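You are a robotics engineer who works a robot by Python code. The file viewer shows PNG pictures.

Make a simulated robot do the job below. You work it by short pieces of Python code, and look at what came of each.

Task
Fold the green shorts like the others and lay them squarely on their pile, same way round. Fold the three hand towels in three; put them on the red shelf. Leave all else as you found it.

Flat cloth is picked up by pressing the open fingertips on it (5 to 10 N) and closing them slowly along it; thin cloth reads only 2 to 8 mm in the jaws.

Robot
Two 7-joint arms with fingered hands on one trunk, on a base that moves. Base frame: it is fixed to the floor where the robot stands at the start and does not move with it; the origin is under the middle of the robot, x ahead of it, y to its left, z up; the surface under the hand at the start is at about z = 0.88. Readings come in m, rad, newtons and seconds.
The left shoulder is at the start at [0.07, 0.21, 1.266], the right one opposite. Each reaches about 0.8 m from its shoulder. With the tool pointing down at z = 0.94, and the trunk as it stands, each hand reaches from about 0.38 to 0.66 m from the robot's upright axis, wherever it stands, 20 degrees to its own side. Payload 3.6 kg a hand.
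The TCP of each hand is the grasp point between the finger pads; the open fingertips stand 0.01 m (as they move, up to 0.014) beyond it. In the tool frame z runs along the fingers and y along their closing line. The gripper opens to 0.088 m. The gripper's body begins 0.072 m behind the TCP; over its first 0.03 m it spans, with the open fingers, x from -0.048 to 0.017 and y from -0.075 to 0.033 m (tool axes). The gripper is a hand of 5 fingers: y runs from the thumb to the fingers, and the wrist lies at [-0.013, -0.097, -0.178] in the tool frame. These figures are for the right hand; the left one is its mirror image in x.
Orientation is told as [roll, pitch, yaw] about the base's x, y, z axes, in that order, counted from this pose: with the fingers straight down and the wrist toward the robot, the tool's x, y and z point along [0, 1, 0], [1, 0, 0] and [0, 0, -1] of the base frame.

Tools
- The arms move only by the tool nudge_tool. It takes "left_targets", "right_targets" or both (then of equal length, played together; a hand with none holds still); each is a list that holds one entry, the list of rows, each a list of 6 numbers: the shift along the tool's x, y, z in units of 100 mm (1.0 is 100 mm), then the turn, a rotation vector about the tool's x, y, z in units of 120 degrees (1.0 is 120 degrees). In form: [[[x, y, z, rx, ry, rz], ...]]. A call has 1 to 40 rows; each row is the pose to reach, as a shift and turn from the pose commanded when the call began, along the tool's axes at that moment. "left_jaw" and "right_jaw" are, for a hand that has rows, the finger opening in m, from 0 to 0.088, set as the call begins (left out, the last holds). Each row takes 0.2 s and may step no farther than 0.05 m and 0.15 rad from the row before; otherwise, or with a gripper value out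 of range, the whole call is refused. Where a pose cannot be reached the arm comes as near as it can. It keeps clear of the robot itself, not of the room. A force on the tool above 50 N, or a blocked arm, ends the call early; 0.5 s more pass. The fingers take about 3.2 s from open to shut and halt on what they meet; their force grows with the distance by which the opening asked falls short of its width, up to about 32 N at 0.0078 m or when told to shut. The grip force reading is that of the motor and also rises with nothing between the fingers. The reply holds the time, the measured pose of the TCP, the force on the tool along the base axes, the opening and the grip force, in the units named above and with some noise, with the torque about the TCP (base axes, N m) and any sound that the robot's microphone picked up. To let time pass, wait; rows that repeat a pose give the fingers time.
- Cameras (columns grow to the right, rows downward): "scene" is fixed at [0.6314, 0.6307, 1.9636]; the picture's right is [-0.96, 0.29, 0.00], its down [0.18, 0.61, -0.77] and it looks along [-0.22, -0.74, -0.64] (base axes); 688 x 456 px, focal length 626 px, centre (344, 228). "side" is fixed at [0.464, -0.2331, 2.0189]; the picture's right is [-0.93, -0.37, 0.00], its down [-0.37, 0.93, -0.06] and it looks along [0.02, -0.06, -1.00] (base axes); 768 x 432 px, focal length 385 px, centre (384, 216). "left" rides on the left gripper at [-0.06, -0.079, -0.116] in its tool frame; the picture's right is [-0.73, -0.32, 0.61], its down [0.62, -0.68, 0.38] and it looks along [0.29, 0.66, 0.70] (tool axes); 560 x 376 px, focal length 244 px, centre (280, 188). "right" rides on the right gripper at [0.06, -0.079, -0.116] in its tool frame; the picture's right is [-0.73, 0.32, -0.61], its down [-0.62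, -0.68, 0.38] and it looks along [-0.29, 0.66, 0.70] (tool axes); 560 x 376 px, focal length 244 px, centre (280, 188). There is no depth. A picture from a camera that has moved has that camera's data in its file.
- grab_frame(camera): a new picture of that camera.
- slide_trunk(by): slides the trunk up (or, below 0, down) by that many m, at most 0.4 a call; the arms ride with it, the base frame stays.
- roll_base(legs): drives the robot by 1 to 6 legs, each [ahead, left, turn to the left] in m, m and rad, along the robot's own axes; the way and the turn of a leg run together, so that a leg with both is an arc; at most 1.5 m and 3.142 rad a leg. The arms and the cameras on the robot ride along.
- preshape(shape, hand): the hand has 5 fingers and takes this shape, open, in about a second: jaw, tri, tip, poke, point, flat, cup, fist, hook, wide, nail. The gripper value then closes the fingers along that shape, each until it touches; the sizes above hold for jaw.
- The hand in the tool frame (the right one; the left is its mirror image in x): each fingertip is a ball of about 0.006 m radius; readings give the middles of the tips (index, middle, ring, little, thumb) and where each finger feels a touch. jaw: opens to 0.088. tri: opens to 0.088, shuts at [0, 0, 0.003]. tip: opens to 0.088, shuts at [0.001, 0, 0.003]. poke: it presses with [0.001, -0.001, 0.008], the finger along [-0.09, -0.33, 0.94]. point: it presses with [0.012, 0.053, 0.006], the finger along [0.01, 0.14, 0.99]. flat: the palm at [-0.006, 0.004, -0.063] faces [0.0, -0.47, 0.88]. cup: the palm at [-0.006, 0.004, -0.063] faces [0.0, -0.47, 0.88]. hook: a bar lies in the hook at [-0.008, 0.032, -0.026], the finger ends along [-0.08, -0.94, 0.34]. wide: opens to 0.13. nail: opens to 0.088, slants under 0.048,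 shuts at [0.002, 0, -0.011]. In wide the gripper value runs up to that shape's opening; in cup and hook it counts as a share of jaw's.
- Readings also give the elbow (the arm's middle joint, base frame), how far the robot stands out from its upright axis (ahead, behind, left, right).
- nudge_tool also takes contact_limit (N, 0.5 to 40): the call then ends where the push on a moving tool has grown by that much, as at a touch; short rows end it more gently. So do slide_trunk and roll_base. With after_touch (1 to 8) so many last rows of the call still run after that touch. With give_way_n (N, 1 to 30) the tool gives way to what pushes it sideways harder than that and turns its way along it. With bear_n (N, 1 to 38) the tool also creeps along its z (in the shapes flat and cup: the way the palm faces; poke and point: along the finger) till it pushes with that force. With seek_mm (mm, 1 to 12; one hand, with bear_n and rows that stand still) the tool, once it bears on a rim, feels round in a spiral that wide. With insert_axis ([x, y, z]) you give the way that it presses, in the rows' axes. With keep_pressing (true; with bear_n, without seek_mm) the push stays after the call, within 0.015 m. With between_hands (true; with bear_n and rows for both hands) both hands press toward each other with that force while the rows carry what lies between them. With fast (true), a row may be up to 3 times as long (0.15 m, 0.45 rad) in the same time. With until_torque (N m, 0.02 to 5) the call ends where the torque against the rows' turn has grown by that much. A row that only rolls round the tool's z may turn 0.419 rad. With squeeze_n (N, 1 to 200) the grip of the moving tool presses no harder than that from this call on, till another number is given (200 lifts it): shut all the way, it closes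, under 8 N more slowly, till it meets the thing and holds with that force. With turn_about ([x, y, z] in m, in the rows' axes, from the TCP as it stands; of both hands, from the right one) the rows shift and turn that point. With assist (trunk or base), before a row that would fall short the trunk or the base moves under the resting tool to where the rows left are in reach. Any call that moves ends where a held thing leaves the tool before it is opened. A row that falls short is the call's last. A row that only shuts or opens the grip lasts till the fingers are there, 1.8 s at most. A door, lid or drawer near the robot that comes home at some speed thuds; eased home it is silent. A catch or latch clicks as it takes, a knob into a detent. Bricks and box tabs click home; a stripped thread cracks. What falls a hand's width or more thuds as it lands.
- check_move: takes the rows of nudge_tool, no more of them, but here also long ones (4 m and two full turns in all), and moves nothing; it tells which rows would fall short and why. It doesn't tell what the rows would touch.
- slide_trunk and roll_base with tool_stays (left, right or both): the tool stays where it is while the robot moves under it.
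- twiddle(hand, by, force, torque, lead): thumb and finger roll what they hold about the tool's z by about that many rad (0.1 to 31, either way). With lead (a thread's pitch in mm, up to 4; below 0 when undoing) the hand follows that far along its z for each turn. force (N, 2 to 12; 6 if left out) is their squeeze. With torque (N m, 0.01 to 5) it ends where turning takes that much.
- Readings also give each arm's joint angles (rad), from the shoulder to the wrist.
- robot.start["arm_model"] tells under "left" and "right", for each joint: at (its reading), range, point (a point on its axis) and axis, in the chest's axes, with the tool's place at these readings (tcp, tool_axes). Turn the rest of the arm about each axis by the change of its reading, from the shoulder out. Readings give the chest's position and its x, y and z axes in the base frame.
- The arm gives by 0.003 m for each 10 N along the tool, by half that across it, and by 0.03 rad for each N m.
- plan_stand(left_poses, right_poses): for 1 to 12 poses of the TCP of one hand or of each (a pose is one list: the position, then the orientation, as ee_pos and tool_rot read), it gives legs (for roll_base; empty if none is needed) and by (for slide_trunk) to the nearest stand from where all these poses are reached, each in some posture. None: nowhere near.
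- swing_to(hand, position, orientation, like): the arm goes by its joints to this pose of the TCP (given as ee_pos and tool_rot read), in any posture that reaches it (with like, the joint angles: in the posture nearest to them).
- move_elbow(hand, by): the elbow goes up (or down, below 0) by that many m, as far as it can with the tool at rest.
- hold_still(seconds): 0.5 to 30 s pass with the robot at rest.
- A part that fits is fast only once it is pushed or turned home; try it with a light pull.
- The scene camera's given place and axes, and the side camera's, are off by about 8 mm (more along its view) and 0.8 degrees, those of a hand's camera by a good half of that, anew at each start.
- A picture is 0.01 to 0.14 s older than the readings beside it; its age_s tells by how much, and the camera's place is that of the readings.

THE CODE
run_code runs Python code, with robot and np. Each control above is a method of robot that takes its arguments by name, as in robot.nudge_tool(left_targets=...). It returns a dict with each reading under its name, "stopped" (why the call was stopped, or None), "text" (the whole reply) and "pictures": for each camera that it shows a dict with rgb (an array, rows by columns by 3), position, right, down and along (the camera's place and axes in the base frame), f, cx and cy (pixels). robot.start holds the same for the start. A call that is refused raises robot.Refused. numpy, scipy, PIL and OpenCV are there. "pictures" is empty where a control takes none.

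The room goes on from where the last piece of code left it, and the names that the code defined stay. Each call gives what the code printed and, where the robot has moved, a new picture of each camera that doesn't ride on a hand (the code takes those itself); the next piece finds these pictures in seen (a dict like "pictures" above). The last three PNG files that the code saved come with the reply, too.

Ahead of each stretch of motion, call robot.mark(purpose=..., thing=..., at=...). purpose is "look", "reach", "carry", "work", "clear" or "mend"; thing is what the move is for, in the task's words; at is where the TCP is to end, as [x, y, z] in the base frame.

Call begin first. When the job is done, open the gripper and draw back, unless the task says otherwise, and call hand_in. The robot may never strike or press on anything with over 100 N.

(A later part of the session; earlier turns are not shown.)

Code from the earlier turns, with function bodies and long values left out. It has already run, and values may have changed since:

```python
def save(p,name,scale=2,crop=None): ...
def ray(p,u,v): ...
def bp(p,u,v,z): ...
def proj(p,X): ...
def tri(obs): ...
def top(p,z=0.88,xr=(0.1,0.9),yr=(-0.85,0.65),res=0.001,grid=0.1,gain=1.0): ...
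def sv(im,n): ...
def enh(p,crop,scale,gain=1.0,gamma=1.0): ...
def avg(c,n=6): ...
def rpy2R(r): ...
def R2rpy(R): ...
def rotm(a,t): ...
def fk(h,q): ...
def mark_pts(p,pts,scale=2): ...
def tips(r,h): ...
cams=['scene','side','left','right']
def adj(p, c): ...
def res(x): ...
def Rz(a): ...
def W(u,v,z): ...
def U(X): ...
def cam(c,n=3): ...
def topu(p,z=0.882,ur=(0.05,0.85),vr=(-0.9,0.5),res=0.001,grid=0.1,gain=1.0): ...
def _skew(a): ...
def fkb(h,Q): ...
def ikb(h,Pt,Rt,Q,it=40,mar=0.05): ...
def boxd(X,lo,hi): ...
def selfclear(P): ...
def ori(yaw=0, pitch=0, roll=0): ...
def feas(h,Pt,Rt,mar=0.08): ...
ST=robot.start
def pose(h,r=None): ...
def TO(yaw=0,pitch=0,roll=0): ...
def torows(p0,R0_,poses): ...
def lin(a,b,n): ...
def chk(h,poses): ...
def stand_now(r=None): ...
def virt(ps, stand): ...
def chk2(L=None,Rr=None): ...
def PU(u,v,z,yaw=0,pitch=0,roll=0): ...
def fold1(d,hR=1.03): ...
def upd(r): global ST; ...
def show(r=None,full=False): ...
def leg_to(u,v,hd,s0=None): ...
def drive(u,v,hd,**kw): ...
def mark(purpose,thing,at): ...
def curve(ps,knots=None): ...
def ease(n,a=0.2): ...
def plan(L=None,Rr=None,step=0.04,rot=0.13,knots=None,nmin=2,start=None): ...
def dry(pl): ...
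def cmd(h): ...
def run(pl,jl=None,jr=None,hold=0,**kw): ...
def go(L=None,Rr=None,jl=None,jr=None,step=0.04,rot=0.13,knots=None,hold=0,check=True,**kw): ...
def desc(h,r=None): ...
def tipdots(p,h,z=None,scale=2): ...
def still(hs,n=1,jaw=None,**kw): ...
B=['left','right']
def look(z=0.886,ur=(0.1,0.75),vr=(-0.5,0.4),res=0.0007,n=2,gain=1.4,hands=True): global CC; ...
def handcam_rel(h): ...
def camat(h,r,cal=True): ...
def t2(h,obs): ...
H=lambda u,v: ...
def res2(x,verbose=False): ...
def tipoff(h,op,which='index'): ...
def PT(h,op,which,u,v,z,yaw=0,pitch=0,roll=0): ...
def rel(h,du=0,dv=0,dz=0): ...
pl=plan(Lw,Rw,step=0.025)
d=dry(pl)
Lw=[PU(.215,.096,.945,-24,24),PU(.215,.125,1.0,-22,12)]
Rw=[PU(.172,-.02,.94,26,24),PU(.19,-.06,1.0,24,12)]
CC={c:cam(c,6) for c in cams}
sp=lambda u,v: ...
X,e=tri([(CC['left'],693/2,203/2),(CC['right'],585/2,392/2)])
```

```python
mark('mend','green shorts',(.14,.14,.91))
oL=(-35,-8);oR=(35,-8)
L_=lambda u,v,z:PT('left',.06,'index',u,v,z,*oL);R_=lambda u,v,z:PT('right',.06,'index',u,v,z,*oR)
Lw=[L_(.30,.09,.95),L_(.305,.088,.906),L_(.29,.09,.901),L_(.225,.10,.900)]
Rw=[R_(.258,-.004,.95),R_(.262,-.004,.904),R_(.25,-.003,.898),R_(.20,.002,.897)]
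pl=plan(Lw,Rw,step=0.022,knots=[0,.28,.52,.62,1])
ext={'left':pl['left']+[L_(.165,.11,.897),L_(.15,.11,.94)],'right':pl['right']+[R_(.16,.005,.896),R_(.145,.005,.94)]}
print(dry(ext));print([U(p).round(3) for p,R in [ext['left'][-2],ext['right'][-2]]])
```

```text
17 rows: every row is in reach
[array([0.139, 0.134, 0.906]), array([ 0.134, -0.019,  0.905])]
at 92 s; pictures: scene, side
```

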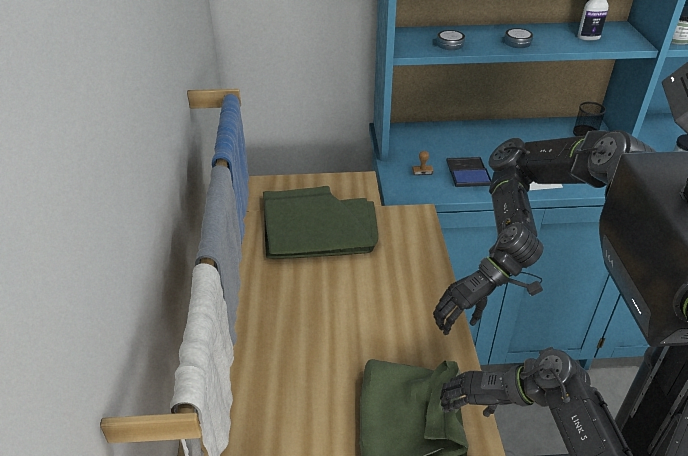

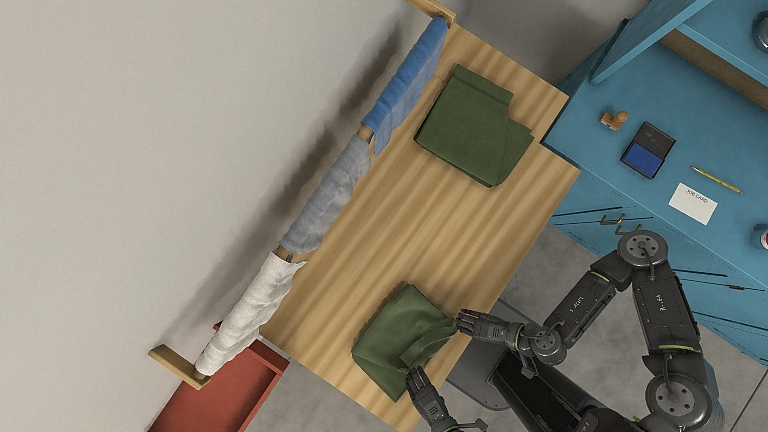

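```python
for pit,yw in [(-18,35),(-15,40),(-12,40)]:
    oL=(-yw,pit);oR=(yw,pit)
    L_=lambda u,v,z:PT('left',.088,'index',u,v,z,*oL);R_=lambda u,v,z:PT('right',.088,'index',u,v,z,*oR)
    Lw=[L_(.30,.09,.95),L_(.305,.088,.906),L_(.29,.09,.901),L_(.225,.10,.900)]
    Rw=[R_(.258,-.004,.95),R_(.262,-.004,.904),R_(.25,-.003,.898),R_(.20,.002,.897)]
    pl=plan(Lw,Rw,step=0.022,knots=[0,.28,.52,.62,1])
    ext={'left':pl['left']+[L_(.165,.11,.897),L_(.15,.11,.93)],'right':pl['right']+[R_(.16,.005,.896),R_(.145,.005,.93)]}
    d=dry(ext);print(pit,yw,d)
    if 'every' in d:
        run(pl,0.088,0.088);show();look(0.89,(0.05,0.67),(-0.2,0.35),0.0006,n=3,gain=1.6);break
```

```text
-18 35 21 rows: every row is in reach
t 95.9 stopped: None stand [-0.176  0.036 -0.105  1.309]
  L uvz=[0.1907, 0.1313, 0.9189] ypr=[-35.0, -17.9, -0.1] F=[0.2, -0.7, -0.6] open=0.0813 grip=0.1 q=[1.12, 0.76, -1.75, 2.12, 0.74, -1.13, 0.94] elb=[0.11, 0.44, 1.2]
  R uvz=[0.1653, -0.029, 0.9152] ypr=[35.0, -18.2, 0.3] F=[0.3, 0.4, 0.0] open=0.0813 grip=0.0 q=[0.94, 0.7, -1.61, 2.16, 0.66, -1.27, 0.94] elb=[0.1, -0.35, 1.16]
   > left joints allow a turn about the tool's z of: [2.443, -2.094]
   > right joints allow a turn about the tool's z of: [1.222, -2.618]
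at 97 s; pictures: scene, side, a.png, b.png, c.png
```

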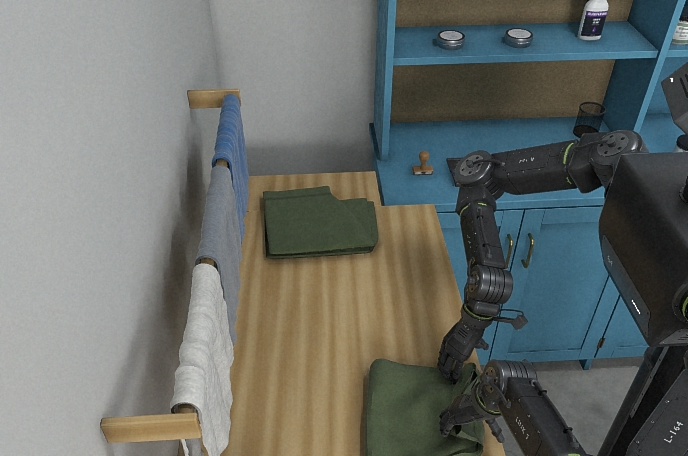

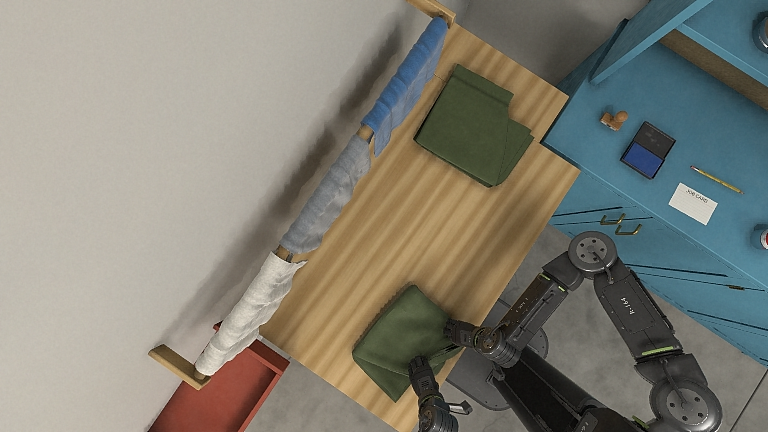

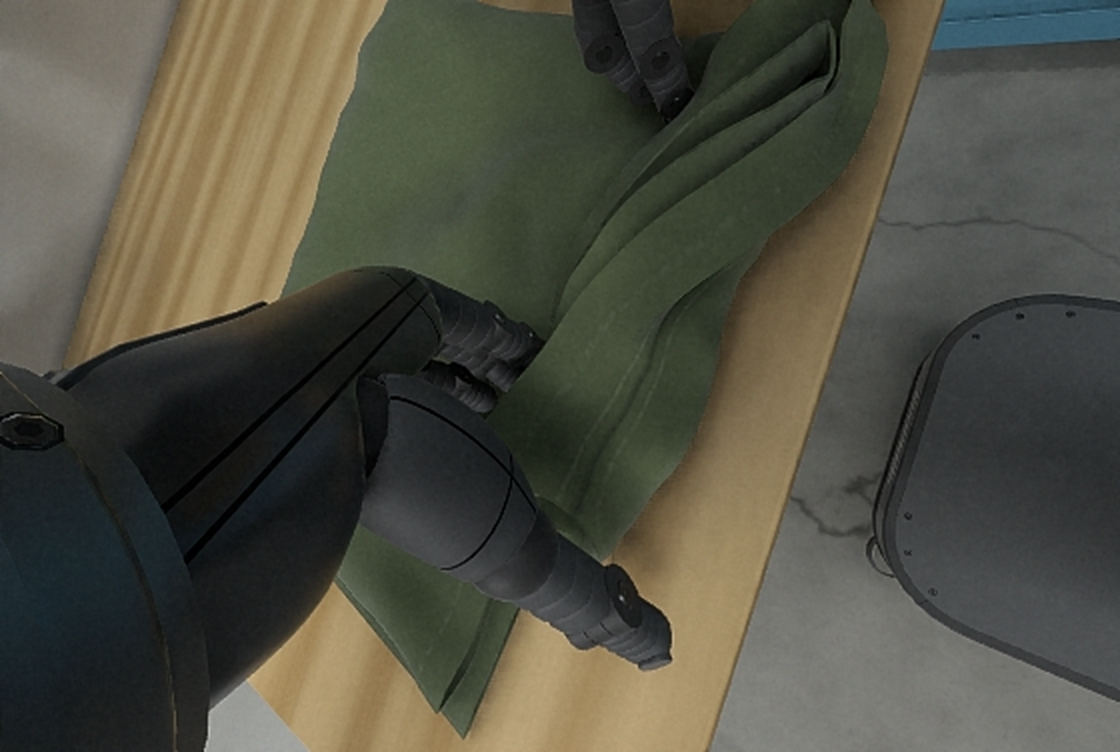

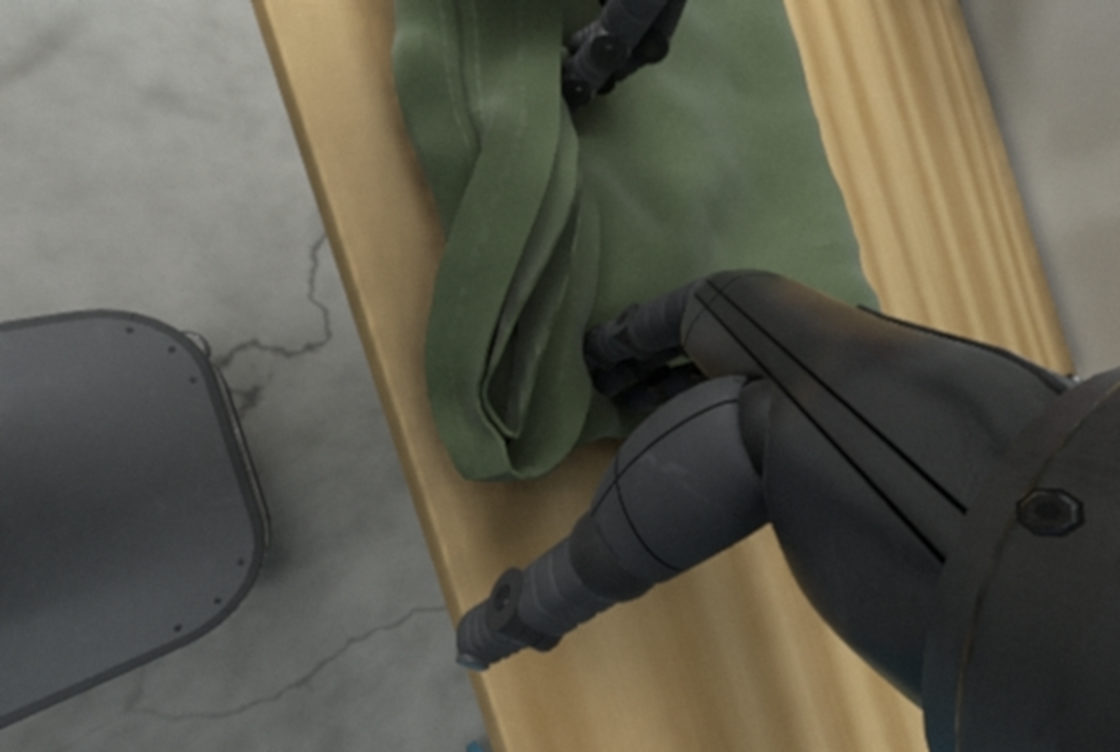

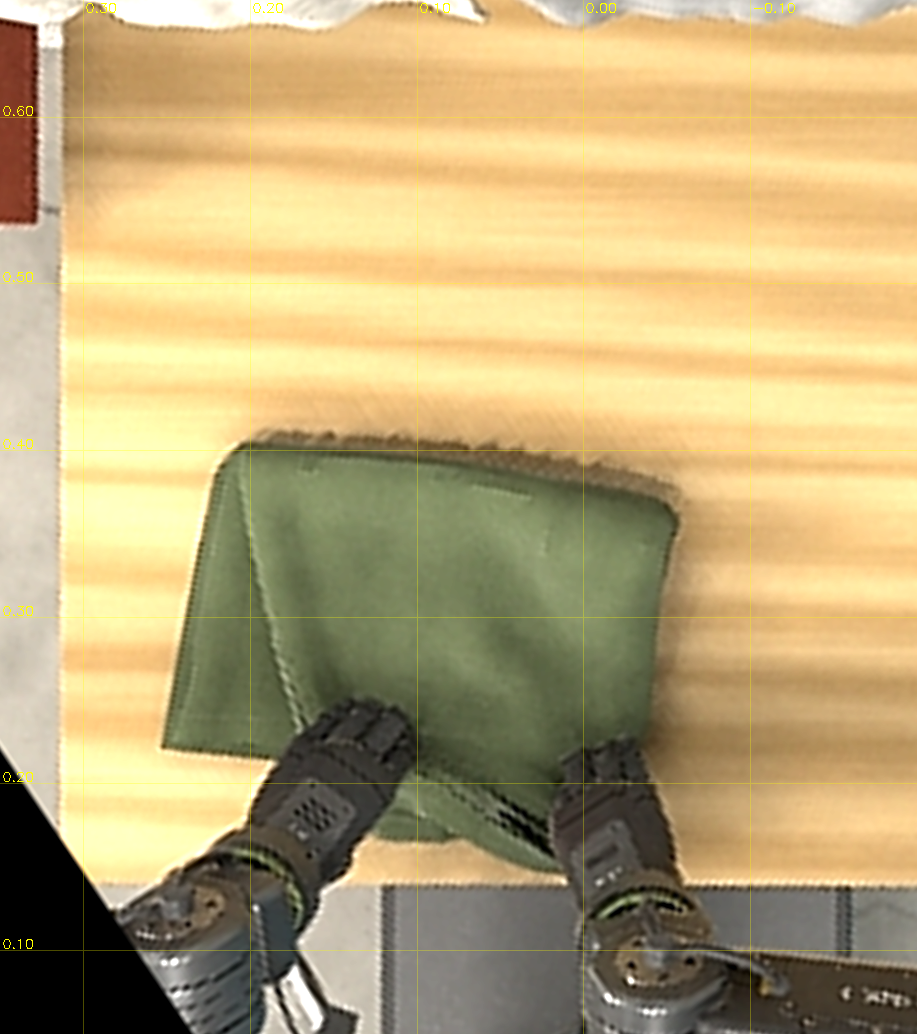

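```python
Lw=[L_(.20,.104,.908),L_(.165,.108,.916),L_(.135,.11,.922)]
Rw=[R_(.188,.003,.910),R_(.16,.004,.918),R_(.13,.005,.922)]
pl=plan(Lw,Rw,step=0.016);d=dry(pl);print(d)
if 'every' in d:
    run(pl);show();look(0.89,(0.05,0.67),(-0.2,0.35),0.0006,n=3,gain=1.6)
```

```text
7 rows: every row is in reach
t 100.8 stopped: None stand [-0.176  0.036 -0.105  1.31 ]
  L uvz=[0.0993, 0.1404, 0.9412] ypr=[-34.9, -18.1, 0.3] F=[0.1, -0.1, -0.2] open=0.0813 grip=0.0 q=[1.04, 0.84, -1.8, 2.44, 0.56, -1.32, 1.13] elb=[0.08, 0.46, 1.19]
  R uvz=[0.094, -0.0254, 0.9408] ypr=[34.9, -17.9, 0.1] F=[-0.4, 0.3, -0.6] open=0.0813 grip=0.1 q=[1.23, 0.64, -2.0, 2.41, 0.58, -1.3, 1.36] elb=[0.13, -0.33, 1.21]
   > left joints allow a turn about the tool's z of: [4.014, -0.175]
   > right joints allow a turn about the tool's z of: [1.571, -4.014]
at 101 s; pictures: scene, side, a.png, b.png, c.png
```

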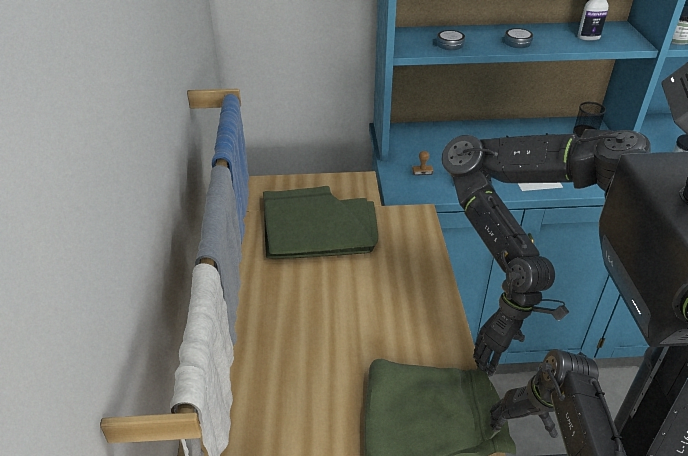

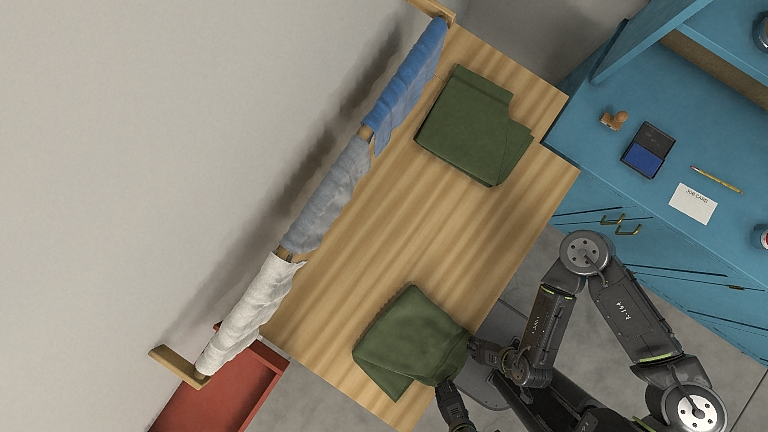

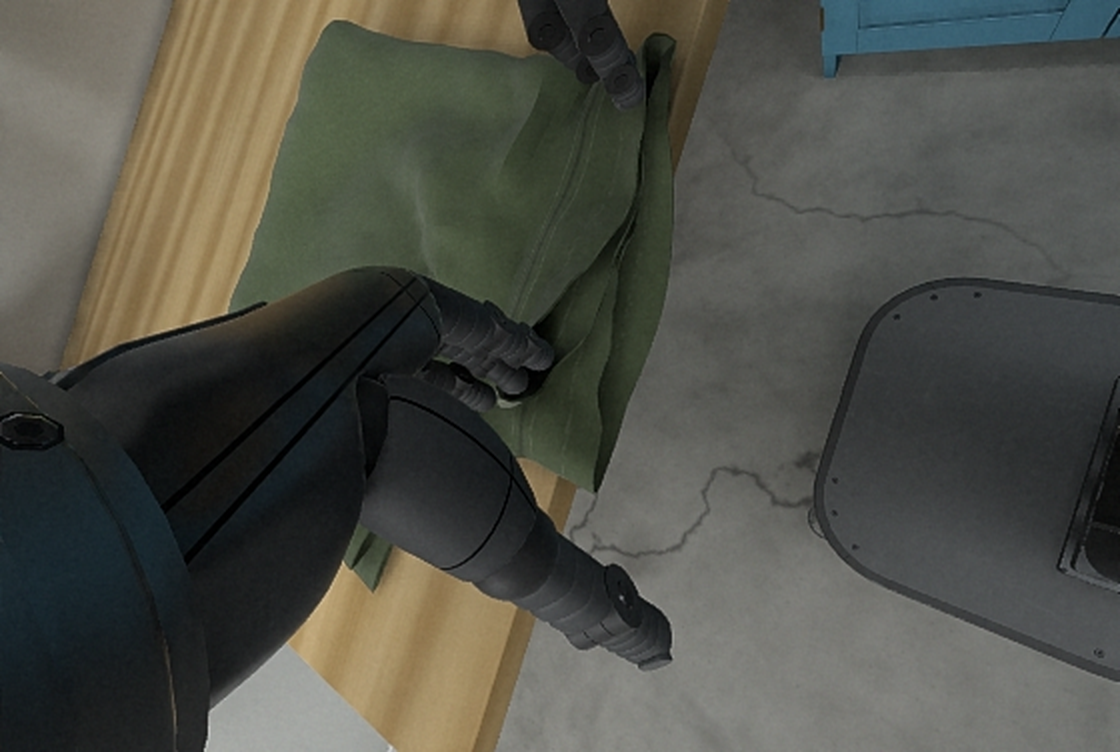

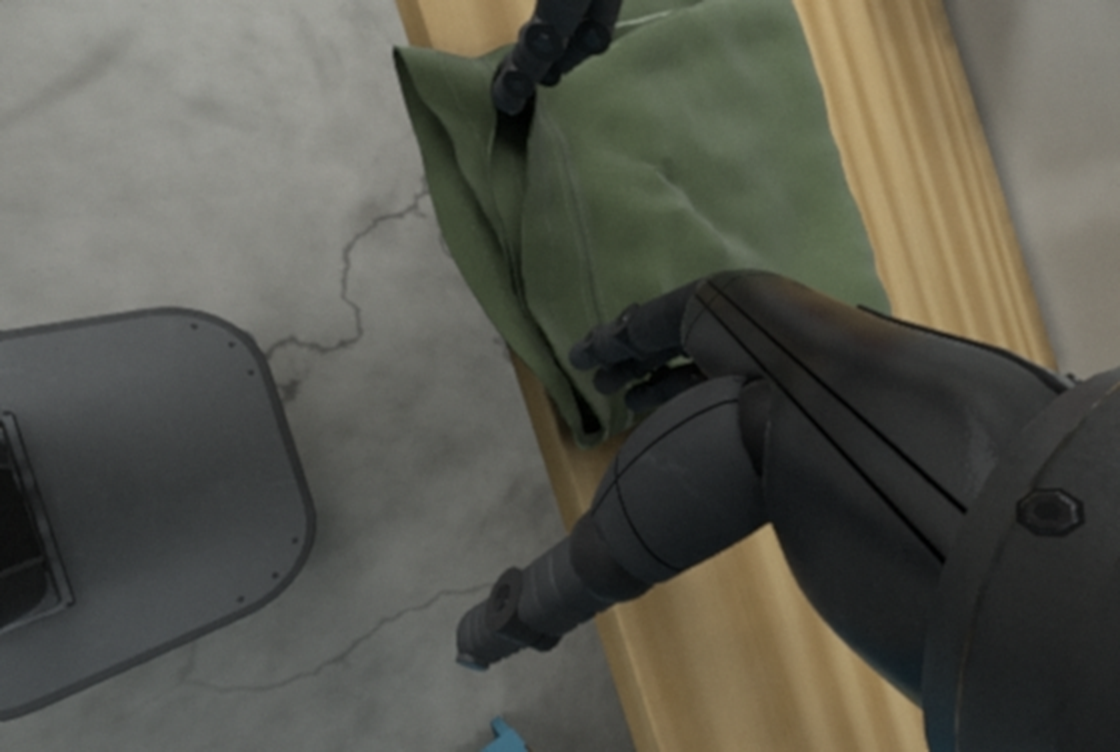

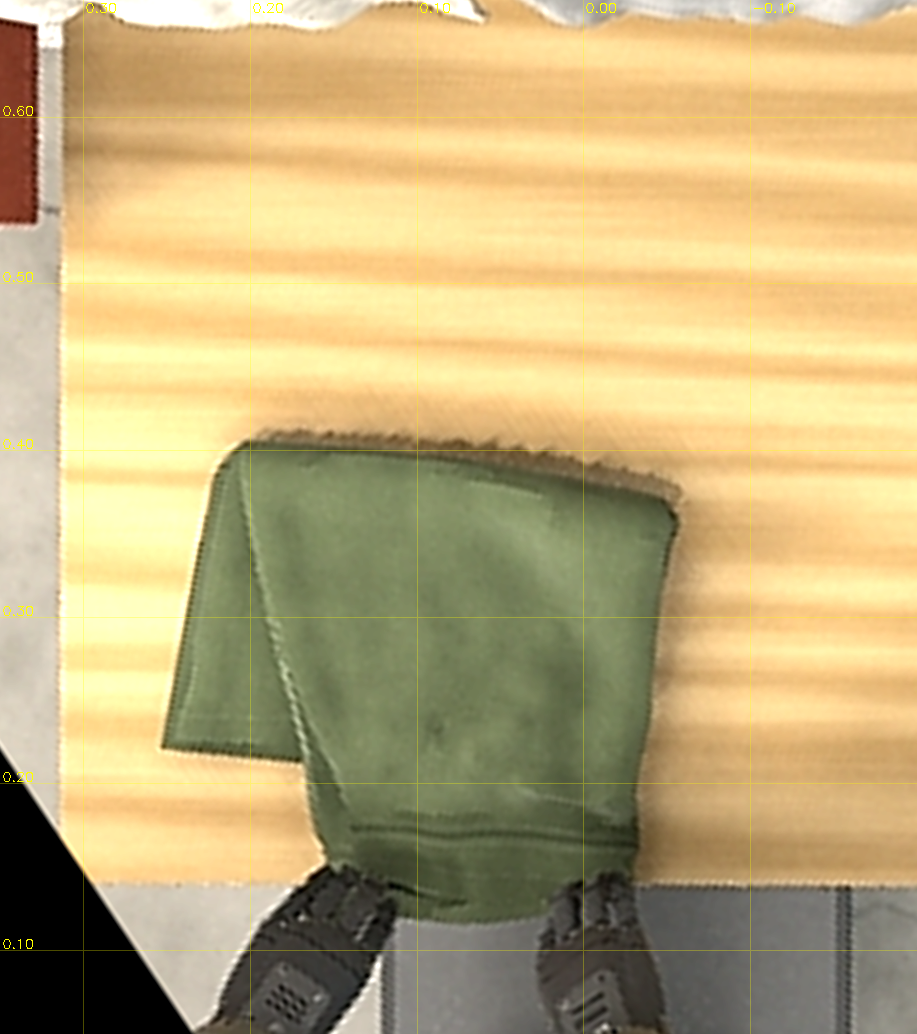

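```python
for uv in [(315,520),(250,335),(180,308),(250,625)]: print('base',[U(bp(CC['right'],uv[0]/2,uv[1]/2,z)).round(2) for z in (0.15,0.25)])
print('cab leg',U(bp(CC['left'],830/2,77/2,0)).round(2))
def seqs(yL,SA,SB,SC=None):
    SC=SC or SB
    LA=[PU(.33,.22,1.0,-85),PU(.385,.175,.95,yL),PU(.385,.175,.888,yL),PU(.36,.17,1.02,yL+15),PU(.33,.14,1.2,-110)]
    RA=[PU(.3,-.02,1.0,15),PU(.352,-.02,.95,-5),PU(.352,-.02,.888,-5),PU(.35,-.02,1.02,0),PU(.42,-.03,1.2,25)]
    LB=[PU(.35,-.5,1.2,-80),PU(.36,-.665,1.16,-70,20),PU(.36,-.55,1.03,-80,15)]
    RB=[PU(.53,-.55,1.2,50),PU(.555,-.655,1.16,60,-10),PU(.555,-.54,1.03,75,-10)]
    LC=[PU(.36,-.43,.925,-86,10)];RC=[PU(.555,-.42,.925,85,-10)]
    return virt(LA,SA)+virt(LB,SB)+virt(LC,SC),virt(RA,SA)+virt(RB,SB)+virt(RC,SC)
for yL,SA,SB in [(-150,[-0.04,0.04,-15,1.39],[-0.03,-0.32,-8,1.39]),(-165,[-0.04,0.06,-25,1.39],[-0.03,-0.32,-8,1.36]),(-165,[-0.03,0.03,-10,1.39],[-0.02,-0.33,0,1.36])]:
    l,r=seqs(yL,SA,SB);print(yL,SA,SB,'\n ',chk2(L=l),'\n ',chk2(Rr=r))
```

```text
base [array([ 0.04, -0.1 ,  0.15]), array([ 0.04, -0.09,  0.25])]
base [array([0.04, 0.22, 0.15]), array([0.04, 0.19, 0.25])]
base [array([-0.04,  0.28,  0.15]), array([-0.04,  0.25,  0.25])]
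base [array([-0.08, -0.22,  0.15]), array([-0.07, -0.19,  0.25])]
cab leg [ 0.26 -0.66  0.  ]
-150 [-0.04, 0.04, -15, 1.39] [-0.03, -0.32, -8, 1.39] 
  left hand would fall short: row 7, 8, 9 (row 7: the arm would meet the other arm; short by 0.033 m and 0.07 rad; another posture of the arm reaches the last pose; with assist the robot looks for a place from which the rows are in reach) 
  right hand would fall short: row 9 (row 9: the arm is stretched; short by 0.039 m and 0.035 rad; the last pose is in reach with the trunk moved by -0.05 m; with assist the robot looks for a place from which the rows are in reach)
-165 [-0.04, 0.06, -25, 1.39] [-0.03, -0.32, -8, 1.36] 
  left hand would fall short: row 8, 9 (row 8: the arm would meet the other arm; short by 0.17 m and 0.192 rad; another posture of the arm reaches the last pose; with assist the robot looks for a place from which the rows are in reach) 
  right hand would fall short: row 2, 3, 4, 5, 6, 9 (row 2: the arm would meet the other arm; short by 0.021 m and 0.105 rad; the last pose is in reach with the trunk moved by -0.05 m; with assist the robot looks for a place from which the rows are in reach)
-165 [-0.03, 0.03, -10, 1.39] [-0.02, -0.33, 0, 1.36] 
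  left hand would fall short: row 7, 8, 9 (row 7: the arm would meet the other arm; short by 0.051 m and 0.122 rad; another posture of the arm reaches the last pose; with assist the robot looks for a place from which the rows are in reach) 
  every row is in reach
at 104 s; pictures: scene, side
```

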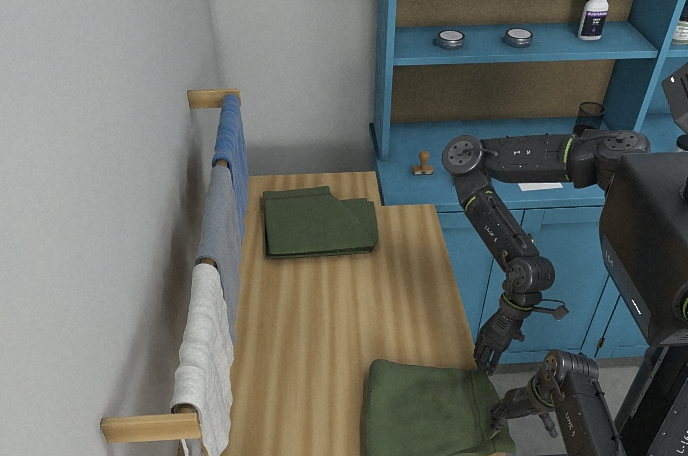

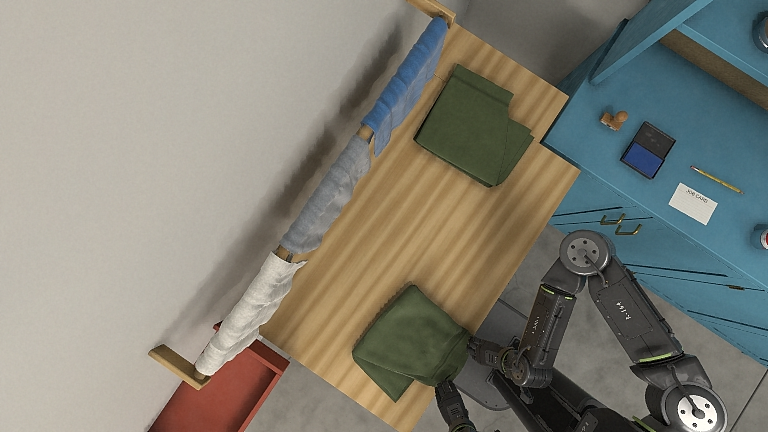

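```python
for yL,SA,SB in [(-165,[-0.03,0.03,-10,1.39],[-0.02,-0.33,0,1.36]),(-180,[-0.03,0.03,-10,1.39],[-0.02,-0.33,0,1.39]),(-165,[-0.04,0.03,0,1.39],[-0.01,-0.32,0,1.38]),(-170,[-0.03,0.05,-20,1.39],[-0.01,-0.34,0,1.38])]:
    l,r=seqs(yL,SA,SB);print(yL,SA,SB,'\n ',chk2(l,r))
```

```text
-165 [-0.03, 0.03, -10, 1.39] [-0.02, -0.33, 0, 1.36] 
  every row is in reach
-180 [-0.03, 0.03, -10, 1.39] [-0.02, -0.33, 0, 1.39] 
  every row is in reach
-165 [-0.04, 0.03, 0, 1.39] [-0.01, -0.32, 0, 1.38] 
  every row is in reach
-170 [-0.03, 0.05, -20, 1.39] [-0.01, -0.34, 0, 1.38] 
  every row is in reach
at 106 s; pictures: scene, side
```

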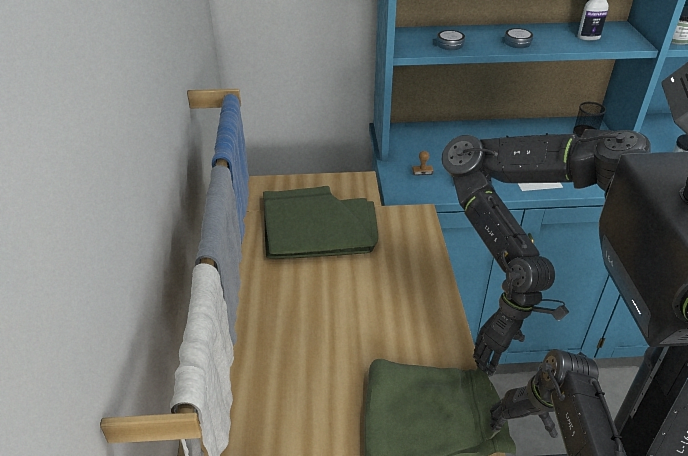

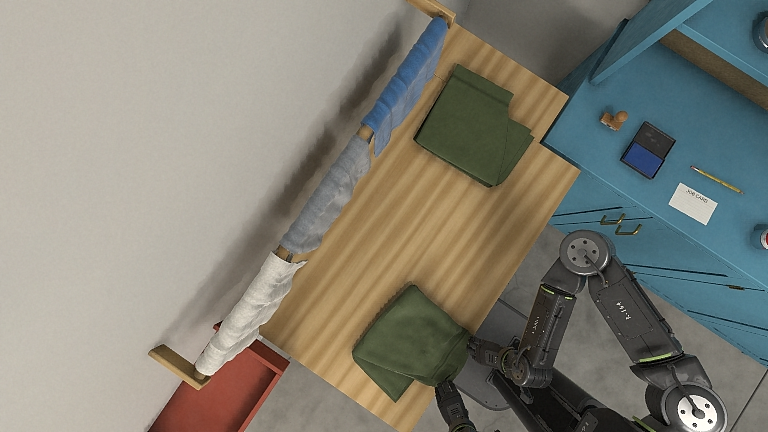

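```python
mark('reach','green shorts',(.391,.172,.894))
upd(robot.slide_trunk(by=0.08));drive(-0.04,0.03,-5);show()
Lw=[PU(.33,.215,1.0,-90,-5),PU(.385,.185,.975,-160,5),PU(.391,.172,.945,-178,8)]
Rw=[PU(.30,-.035,1.0,15,-12),PU(.35,-.02,.975,-3,-9),PU(.358,-.016,.945,-8,-8)]
pl=plan(Lw,Rw,step=0.04,rot=0.14,knots=[0,.38,.85,1])
ext={'left':pl['left']+[PU(.391,.172,.887,-178,8)],'right':pl['right']+[PU(.358,-.016,.887,-8,-8)]}
d=dry(ext);print(d)
if 'every' in d:
    run(pl,0.045,0.045);show();look(0.895,(0.05,0.67),(-0.2,0.35),0.0006,n=3,gain=1.6)
    sv(tipdots(CC['left'],'left',0.888),'a.png');sv(tipdots(CC['right'],'right',0.888),'b.png')
```

```text
t 109.4 stopped: None stand [-0.04   0.033 -4.689  1.39 ]
  L uvz=[0.245, 0.1108, 1.0204] ypr=[-39.8, -18.2, 0.2] F=[-0.9, 0.3, 0.2] open=0.0813 grip=0.0 q=[1.04, 0.84, -1.8, 2.44, 0.56, -1.32, 1.12] elb=[0.25, 0.43, 1.27]
  R uvz=[0.2258, -0.0539, 1.0202] ypr=[30.0, -18.0, 0.1] F=[-0.5, 0.2, -0.8] open=0.0813 grip=0.1 q=[1.23, 0.64, -2.0, 2.4, 0.58, -1.3, 1.36] elb=[0.24, -0.36, 1.29]
23 rows: every row is in reach
t 115.3 stopped: None stand [-0.04   0.033 -4.689  1.39 ]
  L uvz=[0.389, 0.1717, 0.9456] ypr=[-177.8, 7.8, 0.1] F=[0.2, 0.9, -0.1] open=0.0448 grip=0.1 q=[1.37, 0.34, -2.3, 1.08, 2.37, -1.4, -2.58] elb=[0.34, 0.29, 1.31]
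  R uvz=[0.3564, -0.0156, 0.9458] ypr=[-8.0, -7.8, -0.2] F=[-0.2, -0.1, 0.0] open=0.0448 grip=0.1 q=[1.22, 0.31, -2.06, 1.85, 0.51, -1.3, 1.98] elb=[0.28, -0.28, 1.27]
   > left joints allow a turn about the tool's z of: [0.698, -1.92]
   > right joints allow a turn about the tool's z of: [1.745, -1.396]
at 115 s; pictures: scene, side, c.png, a.png, b.png
```

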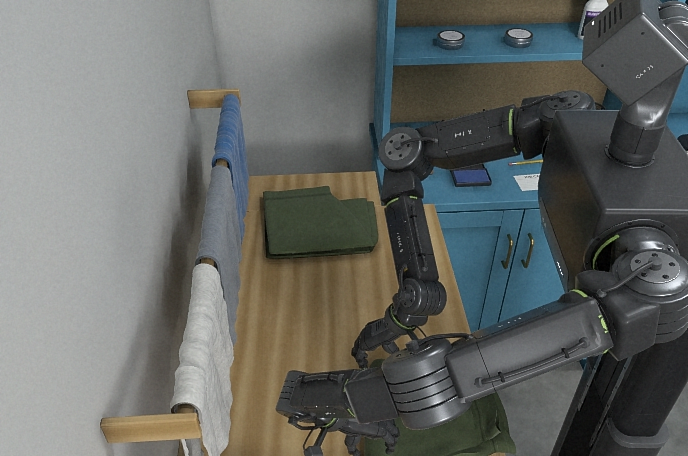

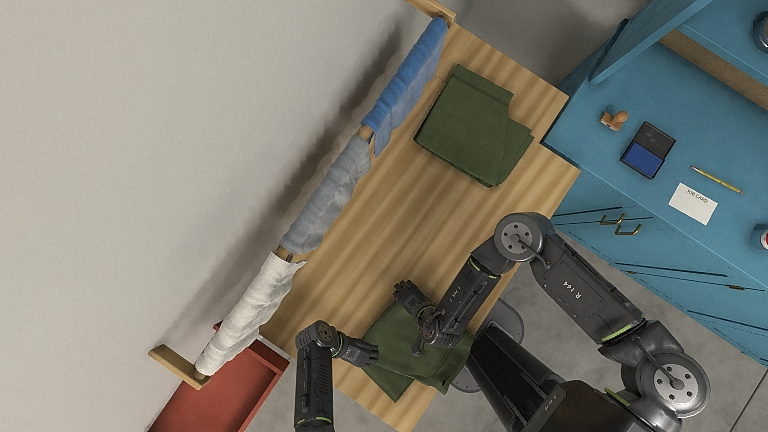

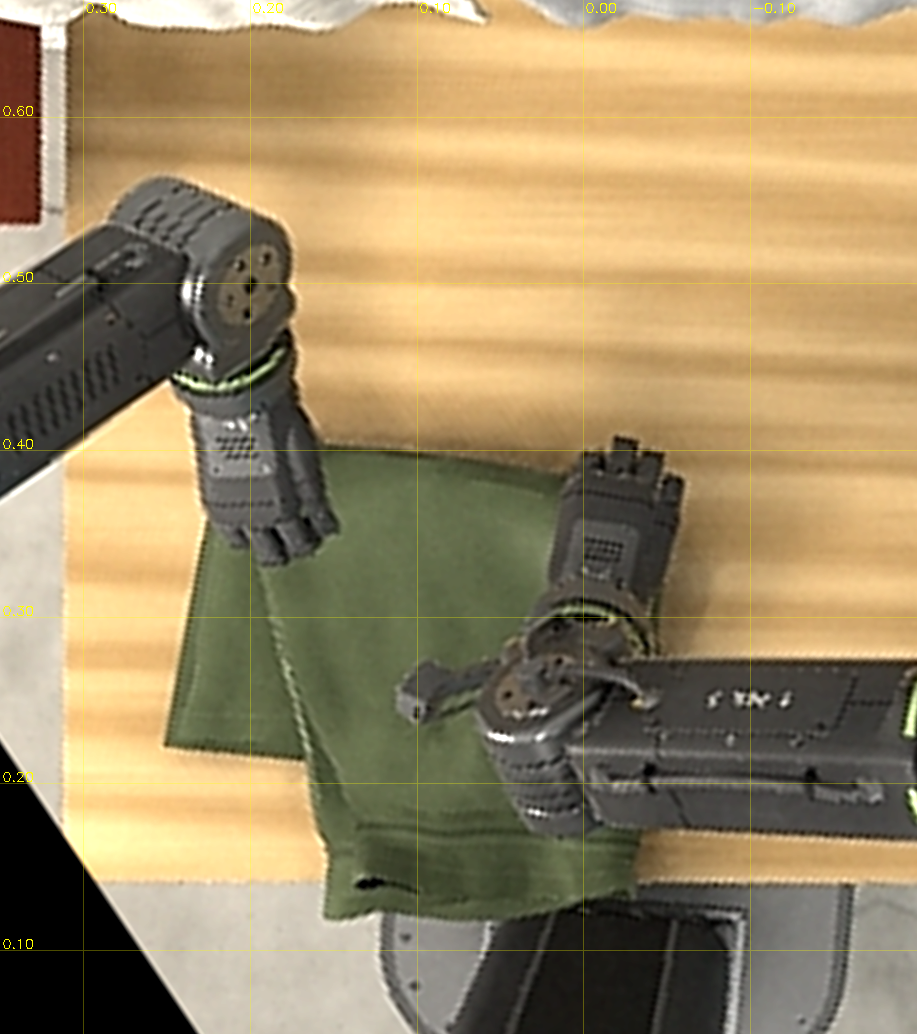

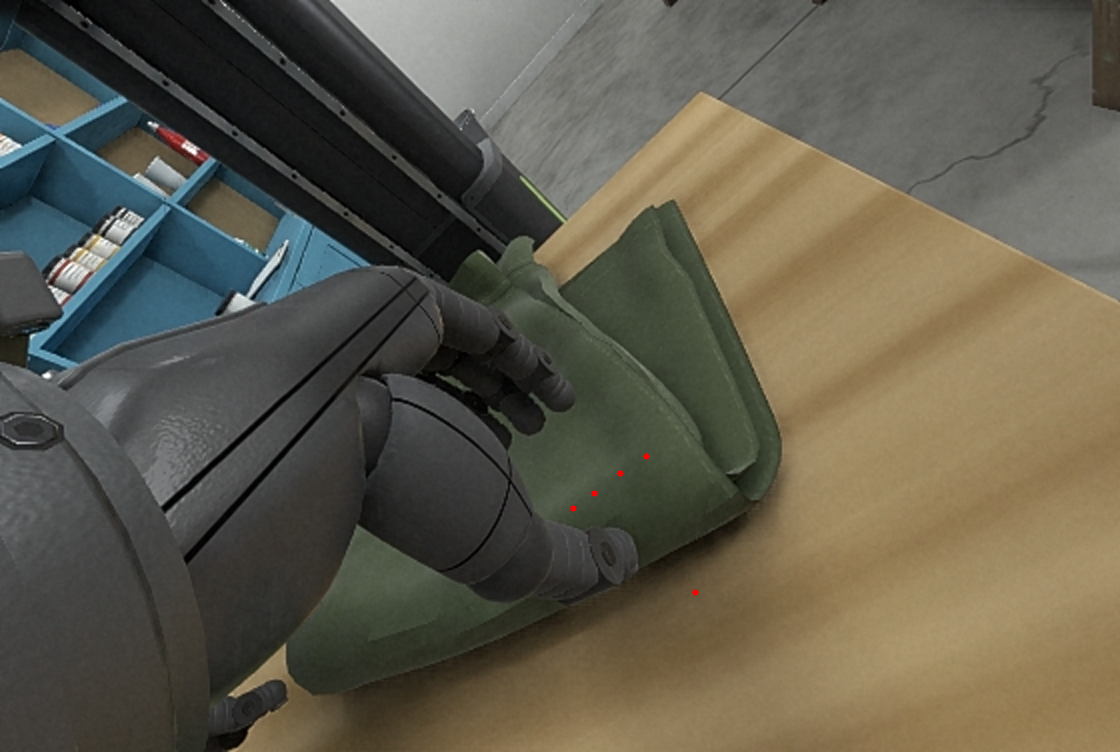

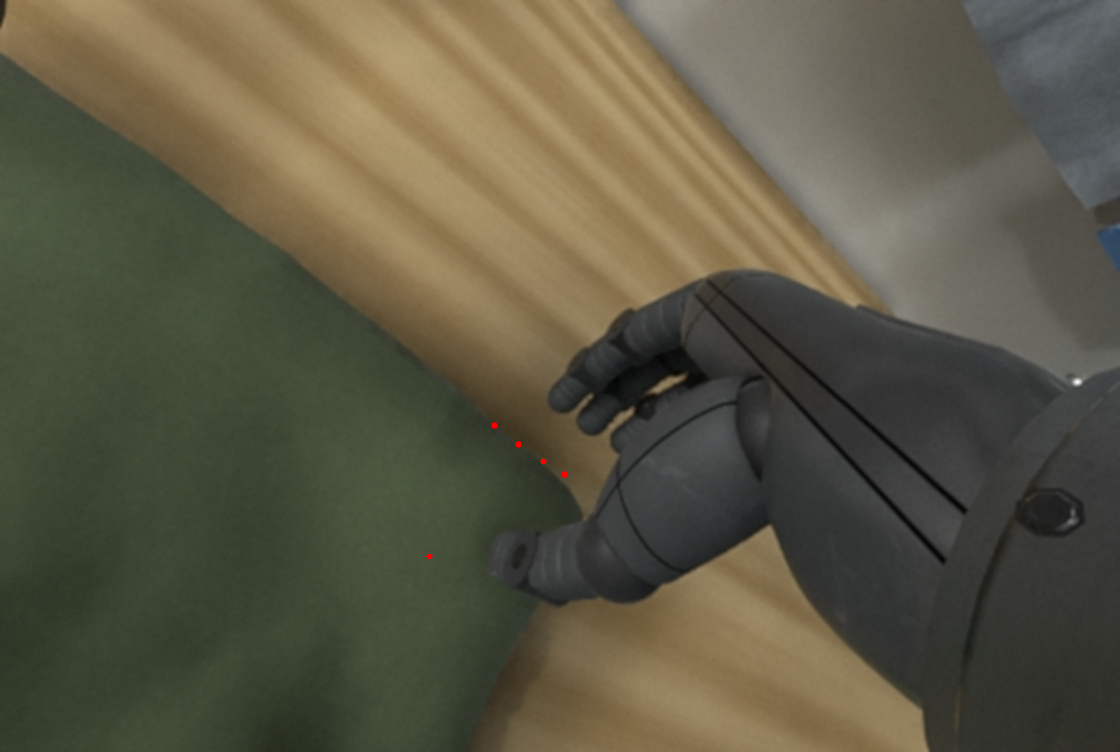

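```python
pl=plan([PU(.389,.172,.92,-178,8),PU(.389,.172,.903,-178,8)],[PU(.363,-.016,.92,-8,-8),PU(.363,-.016,.903,-8,-8)],step=0.02)
run(pl,0.045,0.045,hold=5,bear_n=8);show();print(U(tips(ST,'left')).round(3),U(tips(ST,'right')).round(3))
look(0.895,(0.05,0.67),(-0.2,0.35),0.0006,n=2,gain=1.6)
```

```text
t 117.3 stopped: None stand [-0.04   0.033 -4.689  1.39 ]
  L uvz=[0.3875, 0.1716, 0.8944] ypr=[-178.3, 8.1, 0.1] F=[0.1, 0.8, 9.3] open=0.0444 grip=0.0 q=[1.21, 0.24, -2.31, 0.8, 2.39, -1.42, -2.7] elb=[0.33, 0.26, 1.27]
  R uvz=[0.3625, -0.0157, 0.8942] ypr=[-7.8, -7.9, 0.3] F=[0.7, 0.4, 7.2] open=0.0449 grip=0.0 q=[1.1, 0.28, -2.08, 1.67, 0.43, -1.19, 1.97] elb=[0.27, -0.26, 1.24]
   > left_mean force: [0.84, 0.32, 6.0]
   > left_touch: [-, -, -, -, [-0.0029, -0.0317, 0.0088]]
   > right_mean force: [0.73, -0.37, 6.73]
   > right_touch: [[0.0077, 0.0298, 0.0098], -, -, -, -]
   > left joints allow a turn about the tool's z of: [0.524, -2.269]
   > right joints allow a turn about the tool's z of: [1.745, -2.793]
[[0.359 0.176 0.895]
 [0.358 0.161 0.895]
 [0.359 0.147 0.899]
 [0.36  0.135 0.909]
 [0.416 0.172 0.888]] [[ 0.39  -0.014  0.887]
 [ 0.388 -0.027  0.887]
 [ 0.388 -0.042  0.889]
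 [ 0.388 -0.055  0.9  ]
 [ 0.333 -0.012  0.896]]
at 118 s; pictures: scene, side, a.png, b.png, c.png
```

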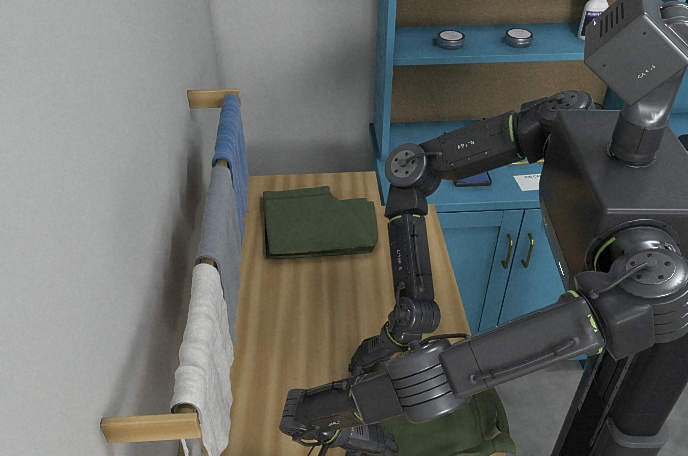

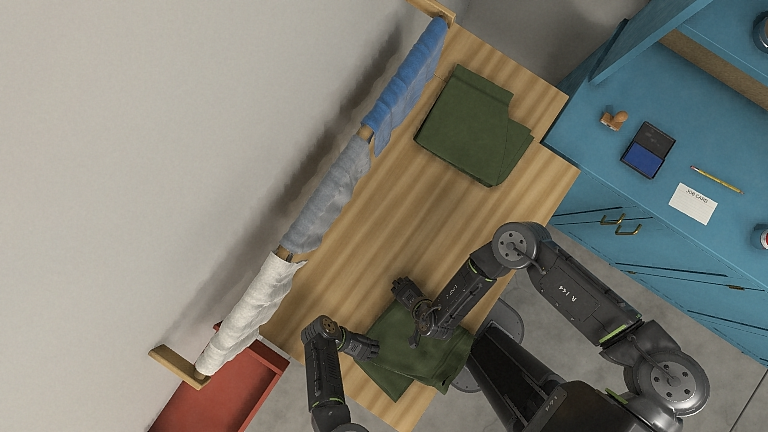

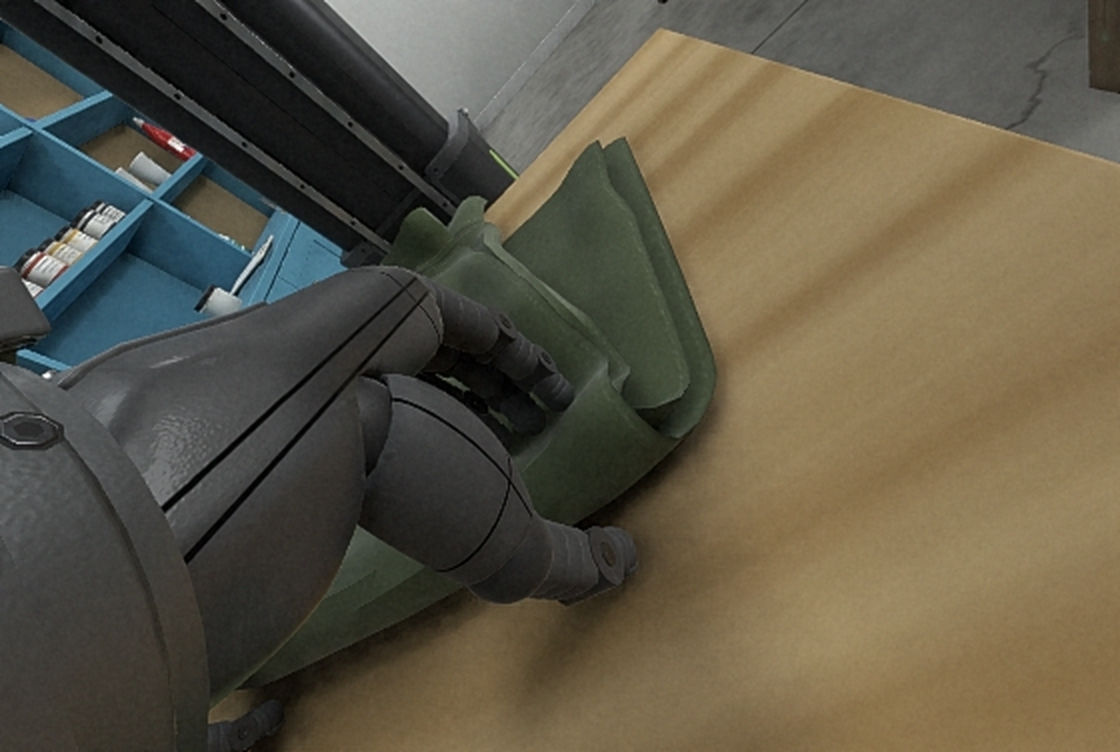

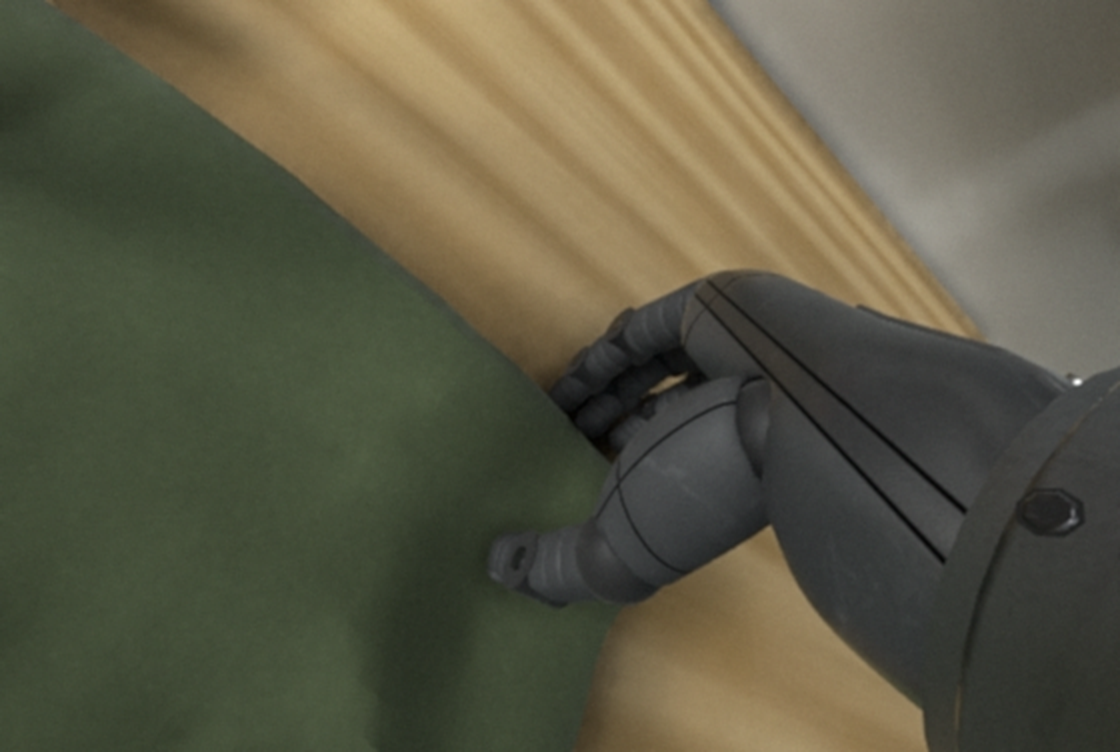

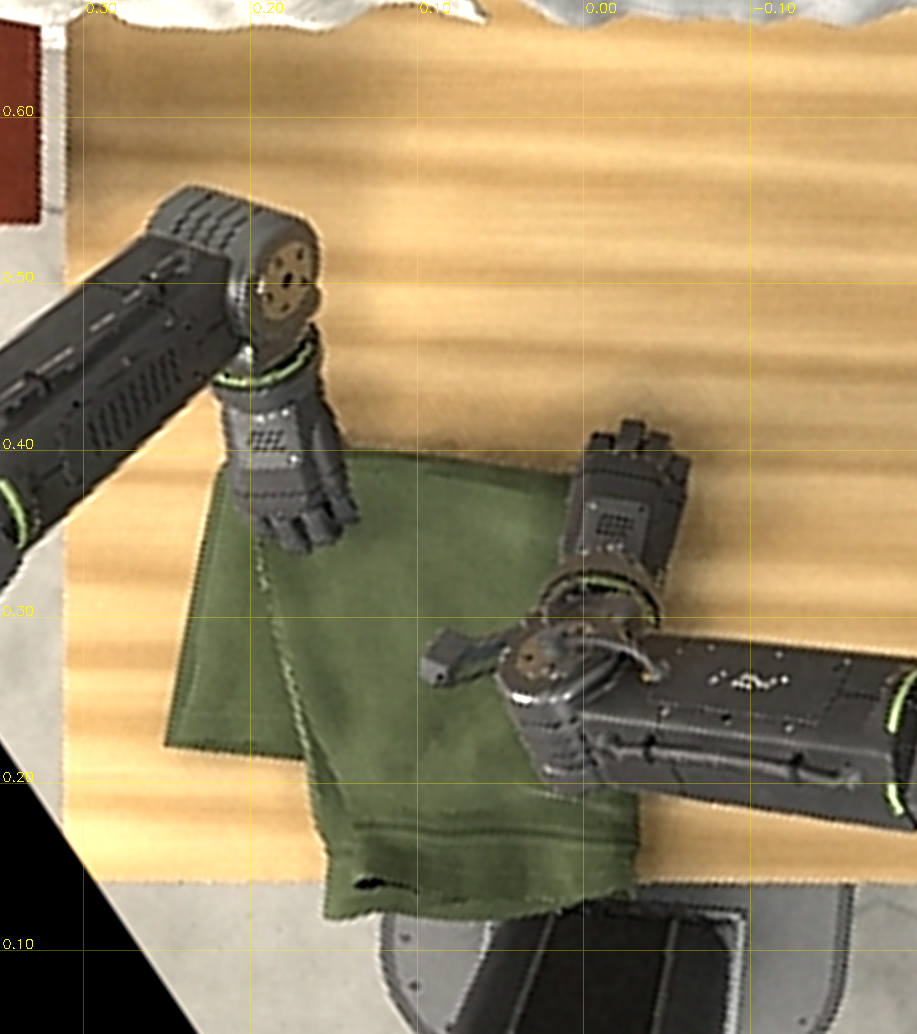

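```python
still(B,4,jaw=0.0,bear_n=7);show();look(0.895,(0.05,0.67),(-0.2,0.35),0.0006,n=2,gain=1.6)
```

```text
t 122.3 stopped: None stand [-0.04   0.033 -4.689  1.39 ]
  L uvz=[0.3872, 0.1714, 0.8974] ypr=[-178.3, 8.4, 0.1] F=[-2.3, -2.2, 7.9] open=0.0068 grip=31.7 q=[1.24, 0.22, -2.37, 0.82, 2.44, -1.41, -2.72] elb=[0.33, 0.26, 1.27]
  R uvz=[0.362, -0.0154, 0.8942] ypr=[-7.8, -8.1, 0.3] F=[1.0, 0.4, 7.5] open=0.0 grip=31.9 q=[1.1, 0.28, -2.07, 1.67, 0.44, -1.19, 1.96] elb=[0.27, -0.26, 1.24]
   > left_mean force: [-1.92, -1.92, 8.66]
   > right_mean force: [1.23, 0.67, 8.4]
   > left joints allow a turn about the tool's z of: [0.524, -2.269]
   > right joints allow a turn about the tool's z of: [1.745, -2.793]
at 122 s; pictures: scene, side, a.png, b.png, c.png
```

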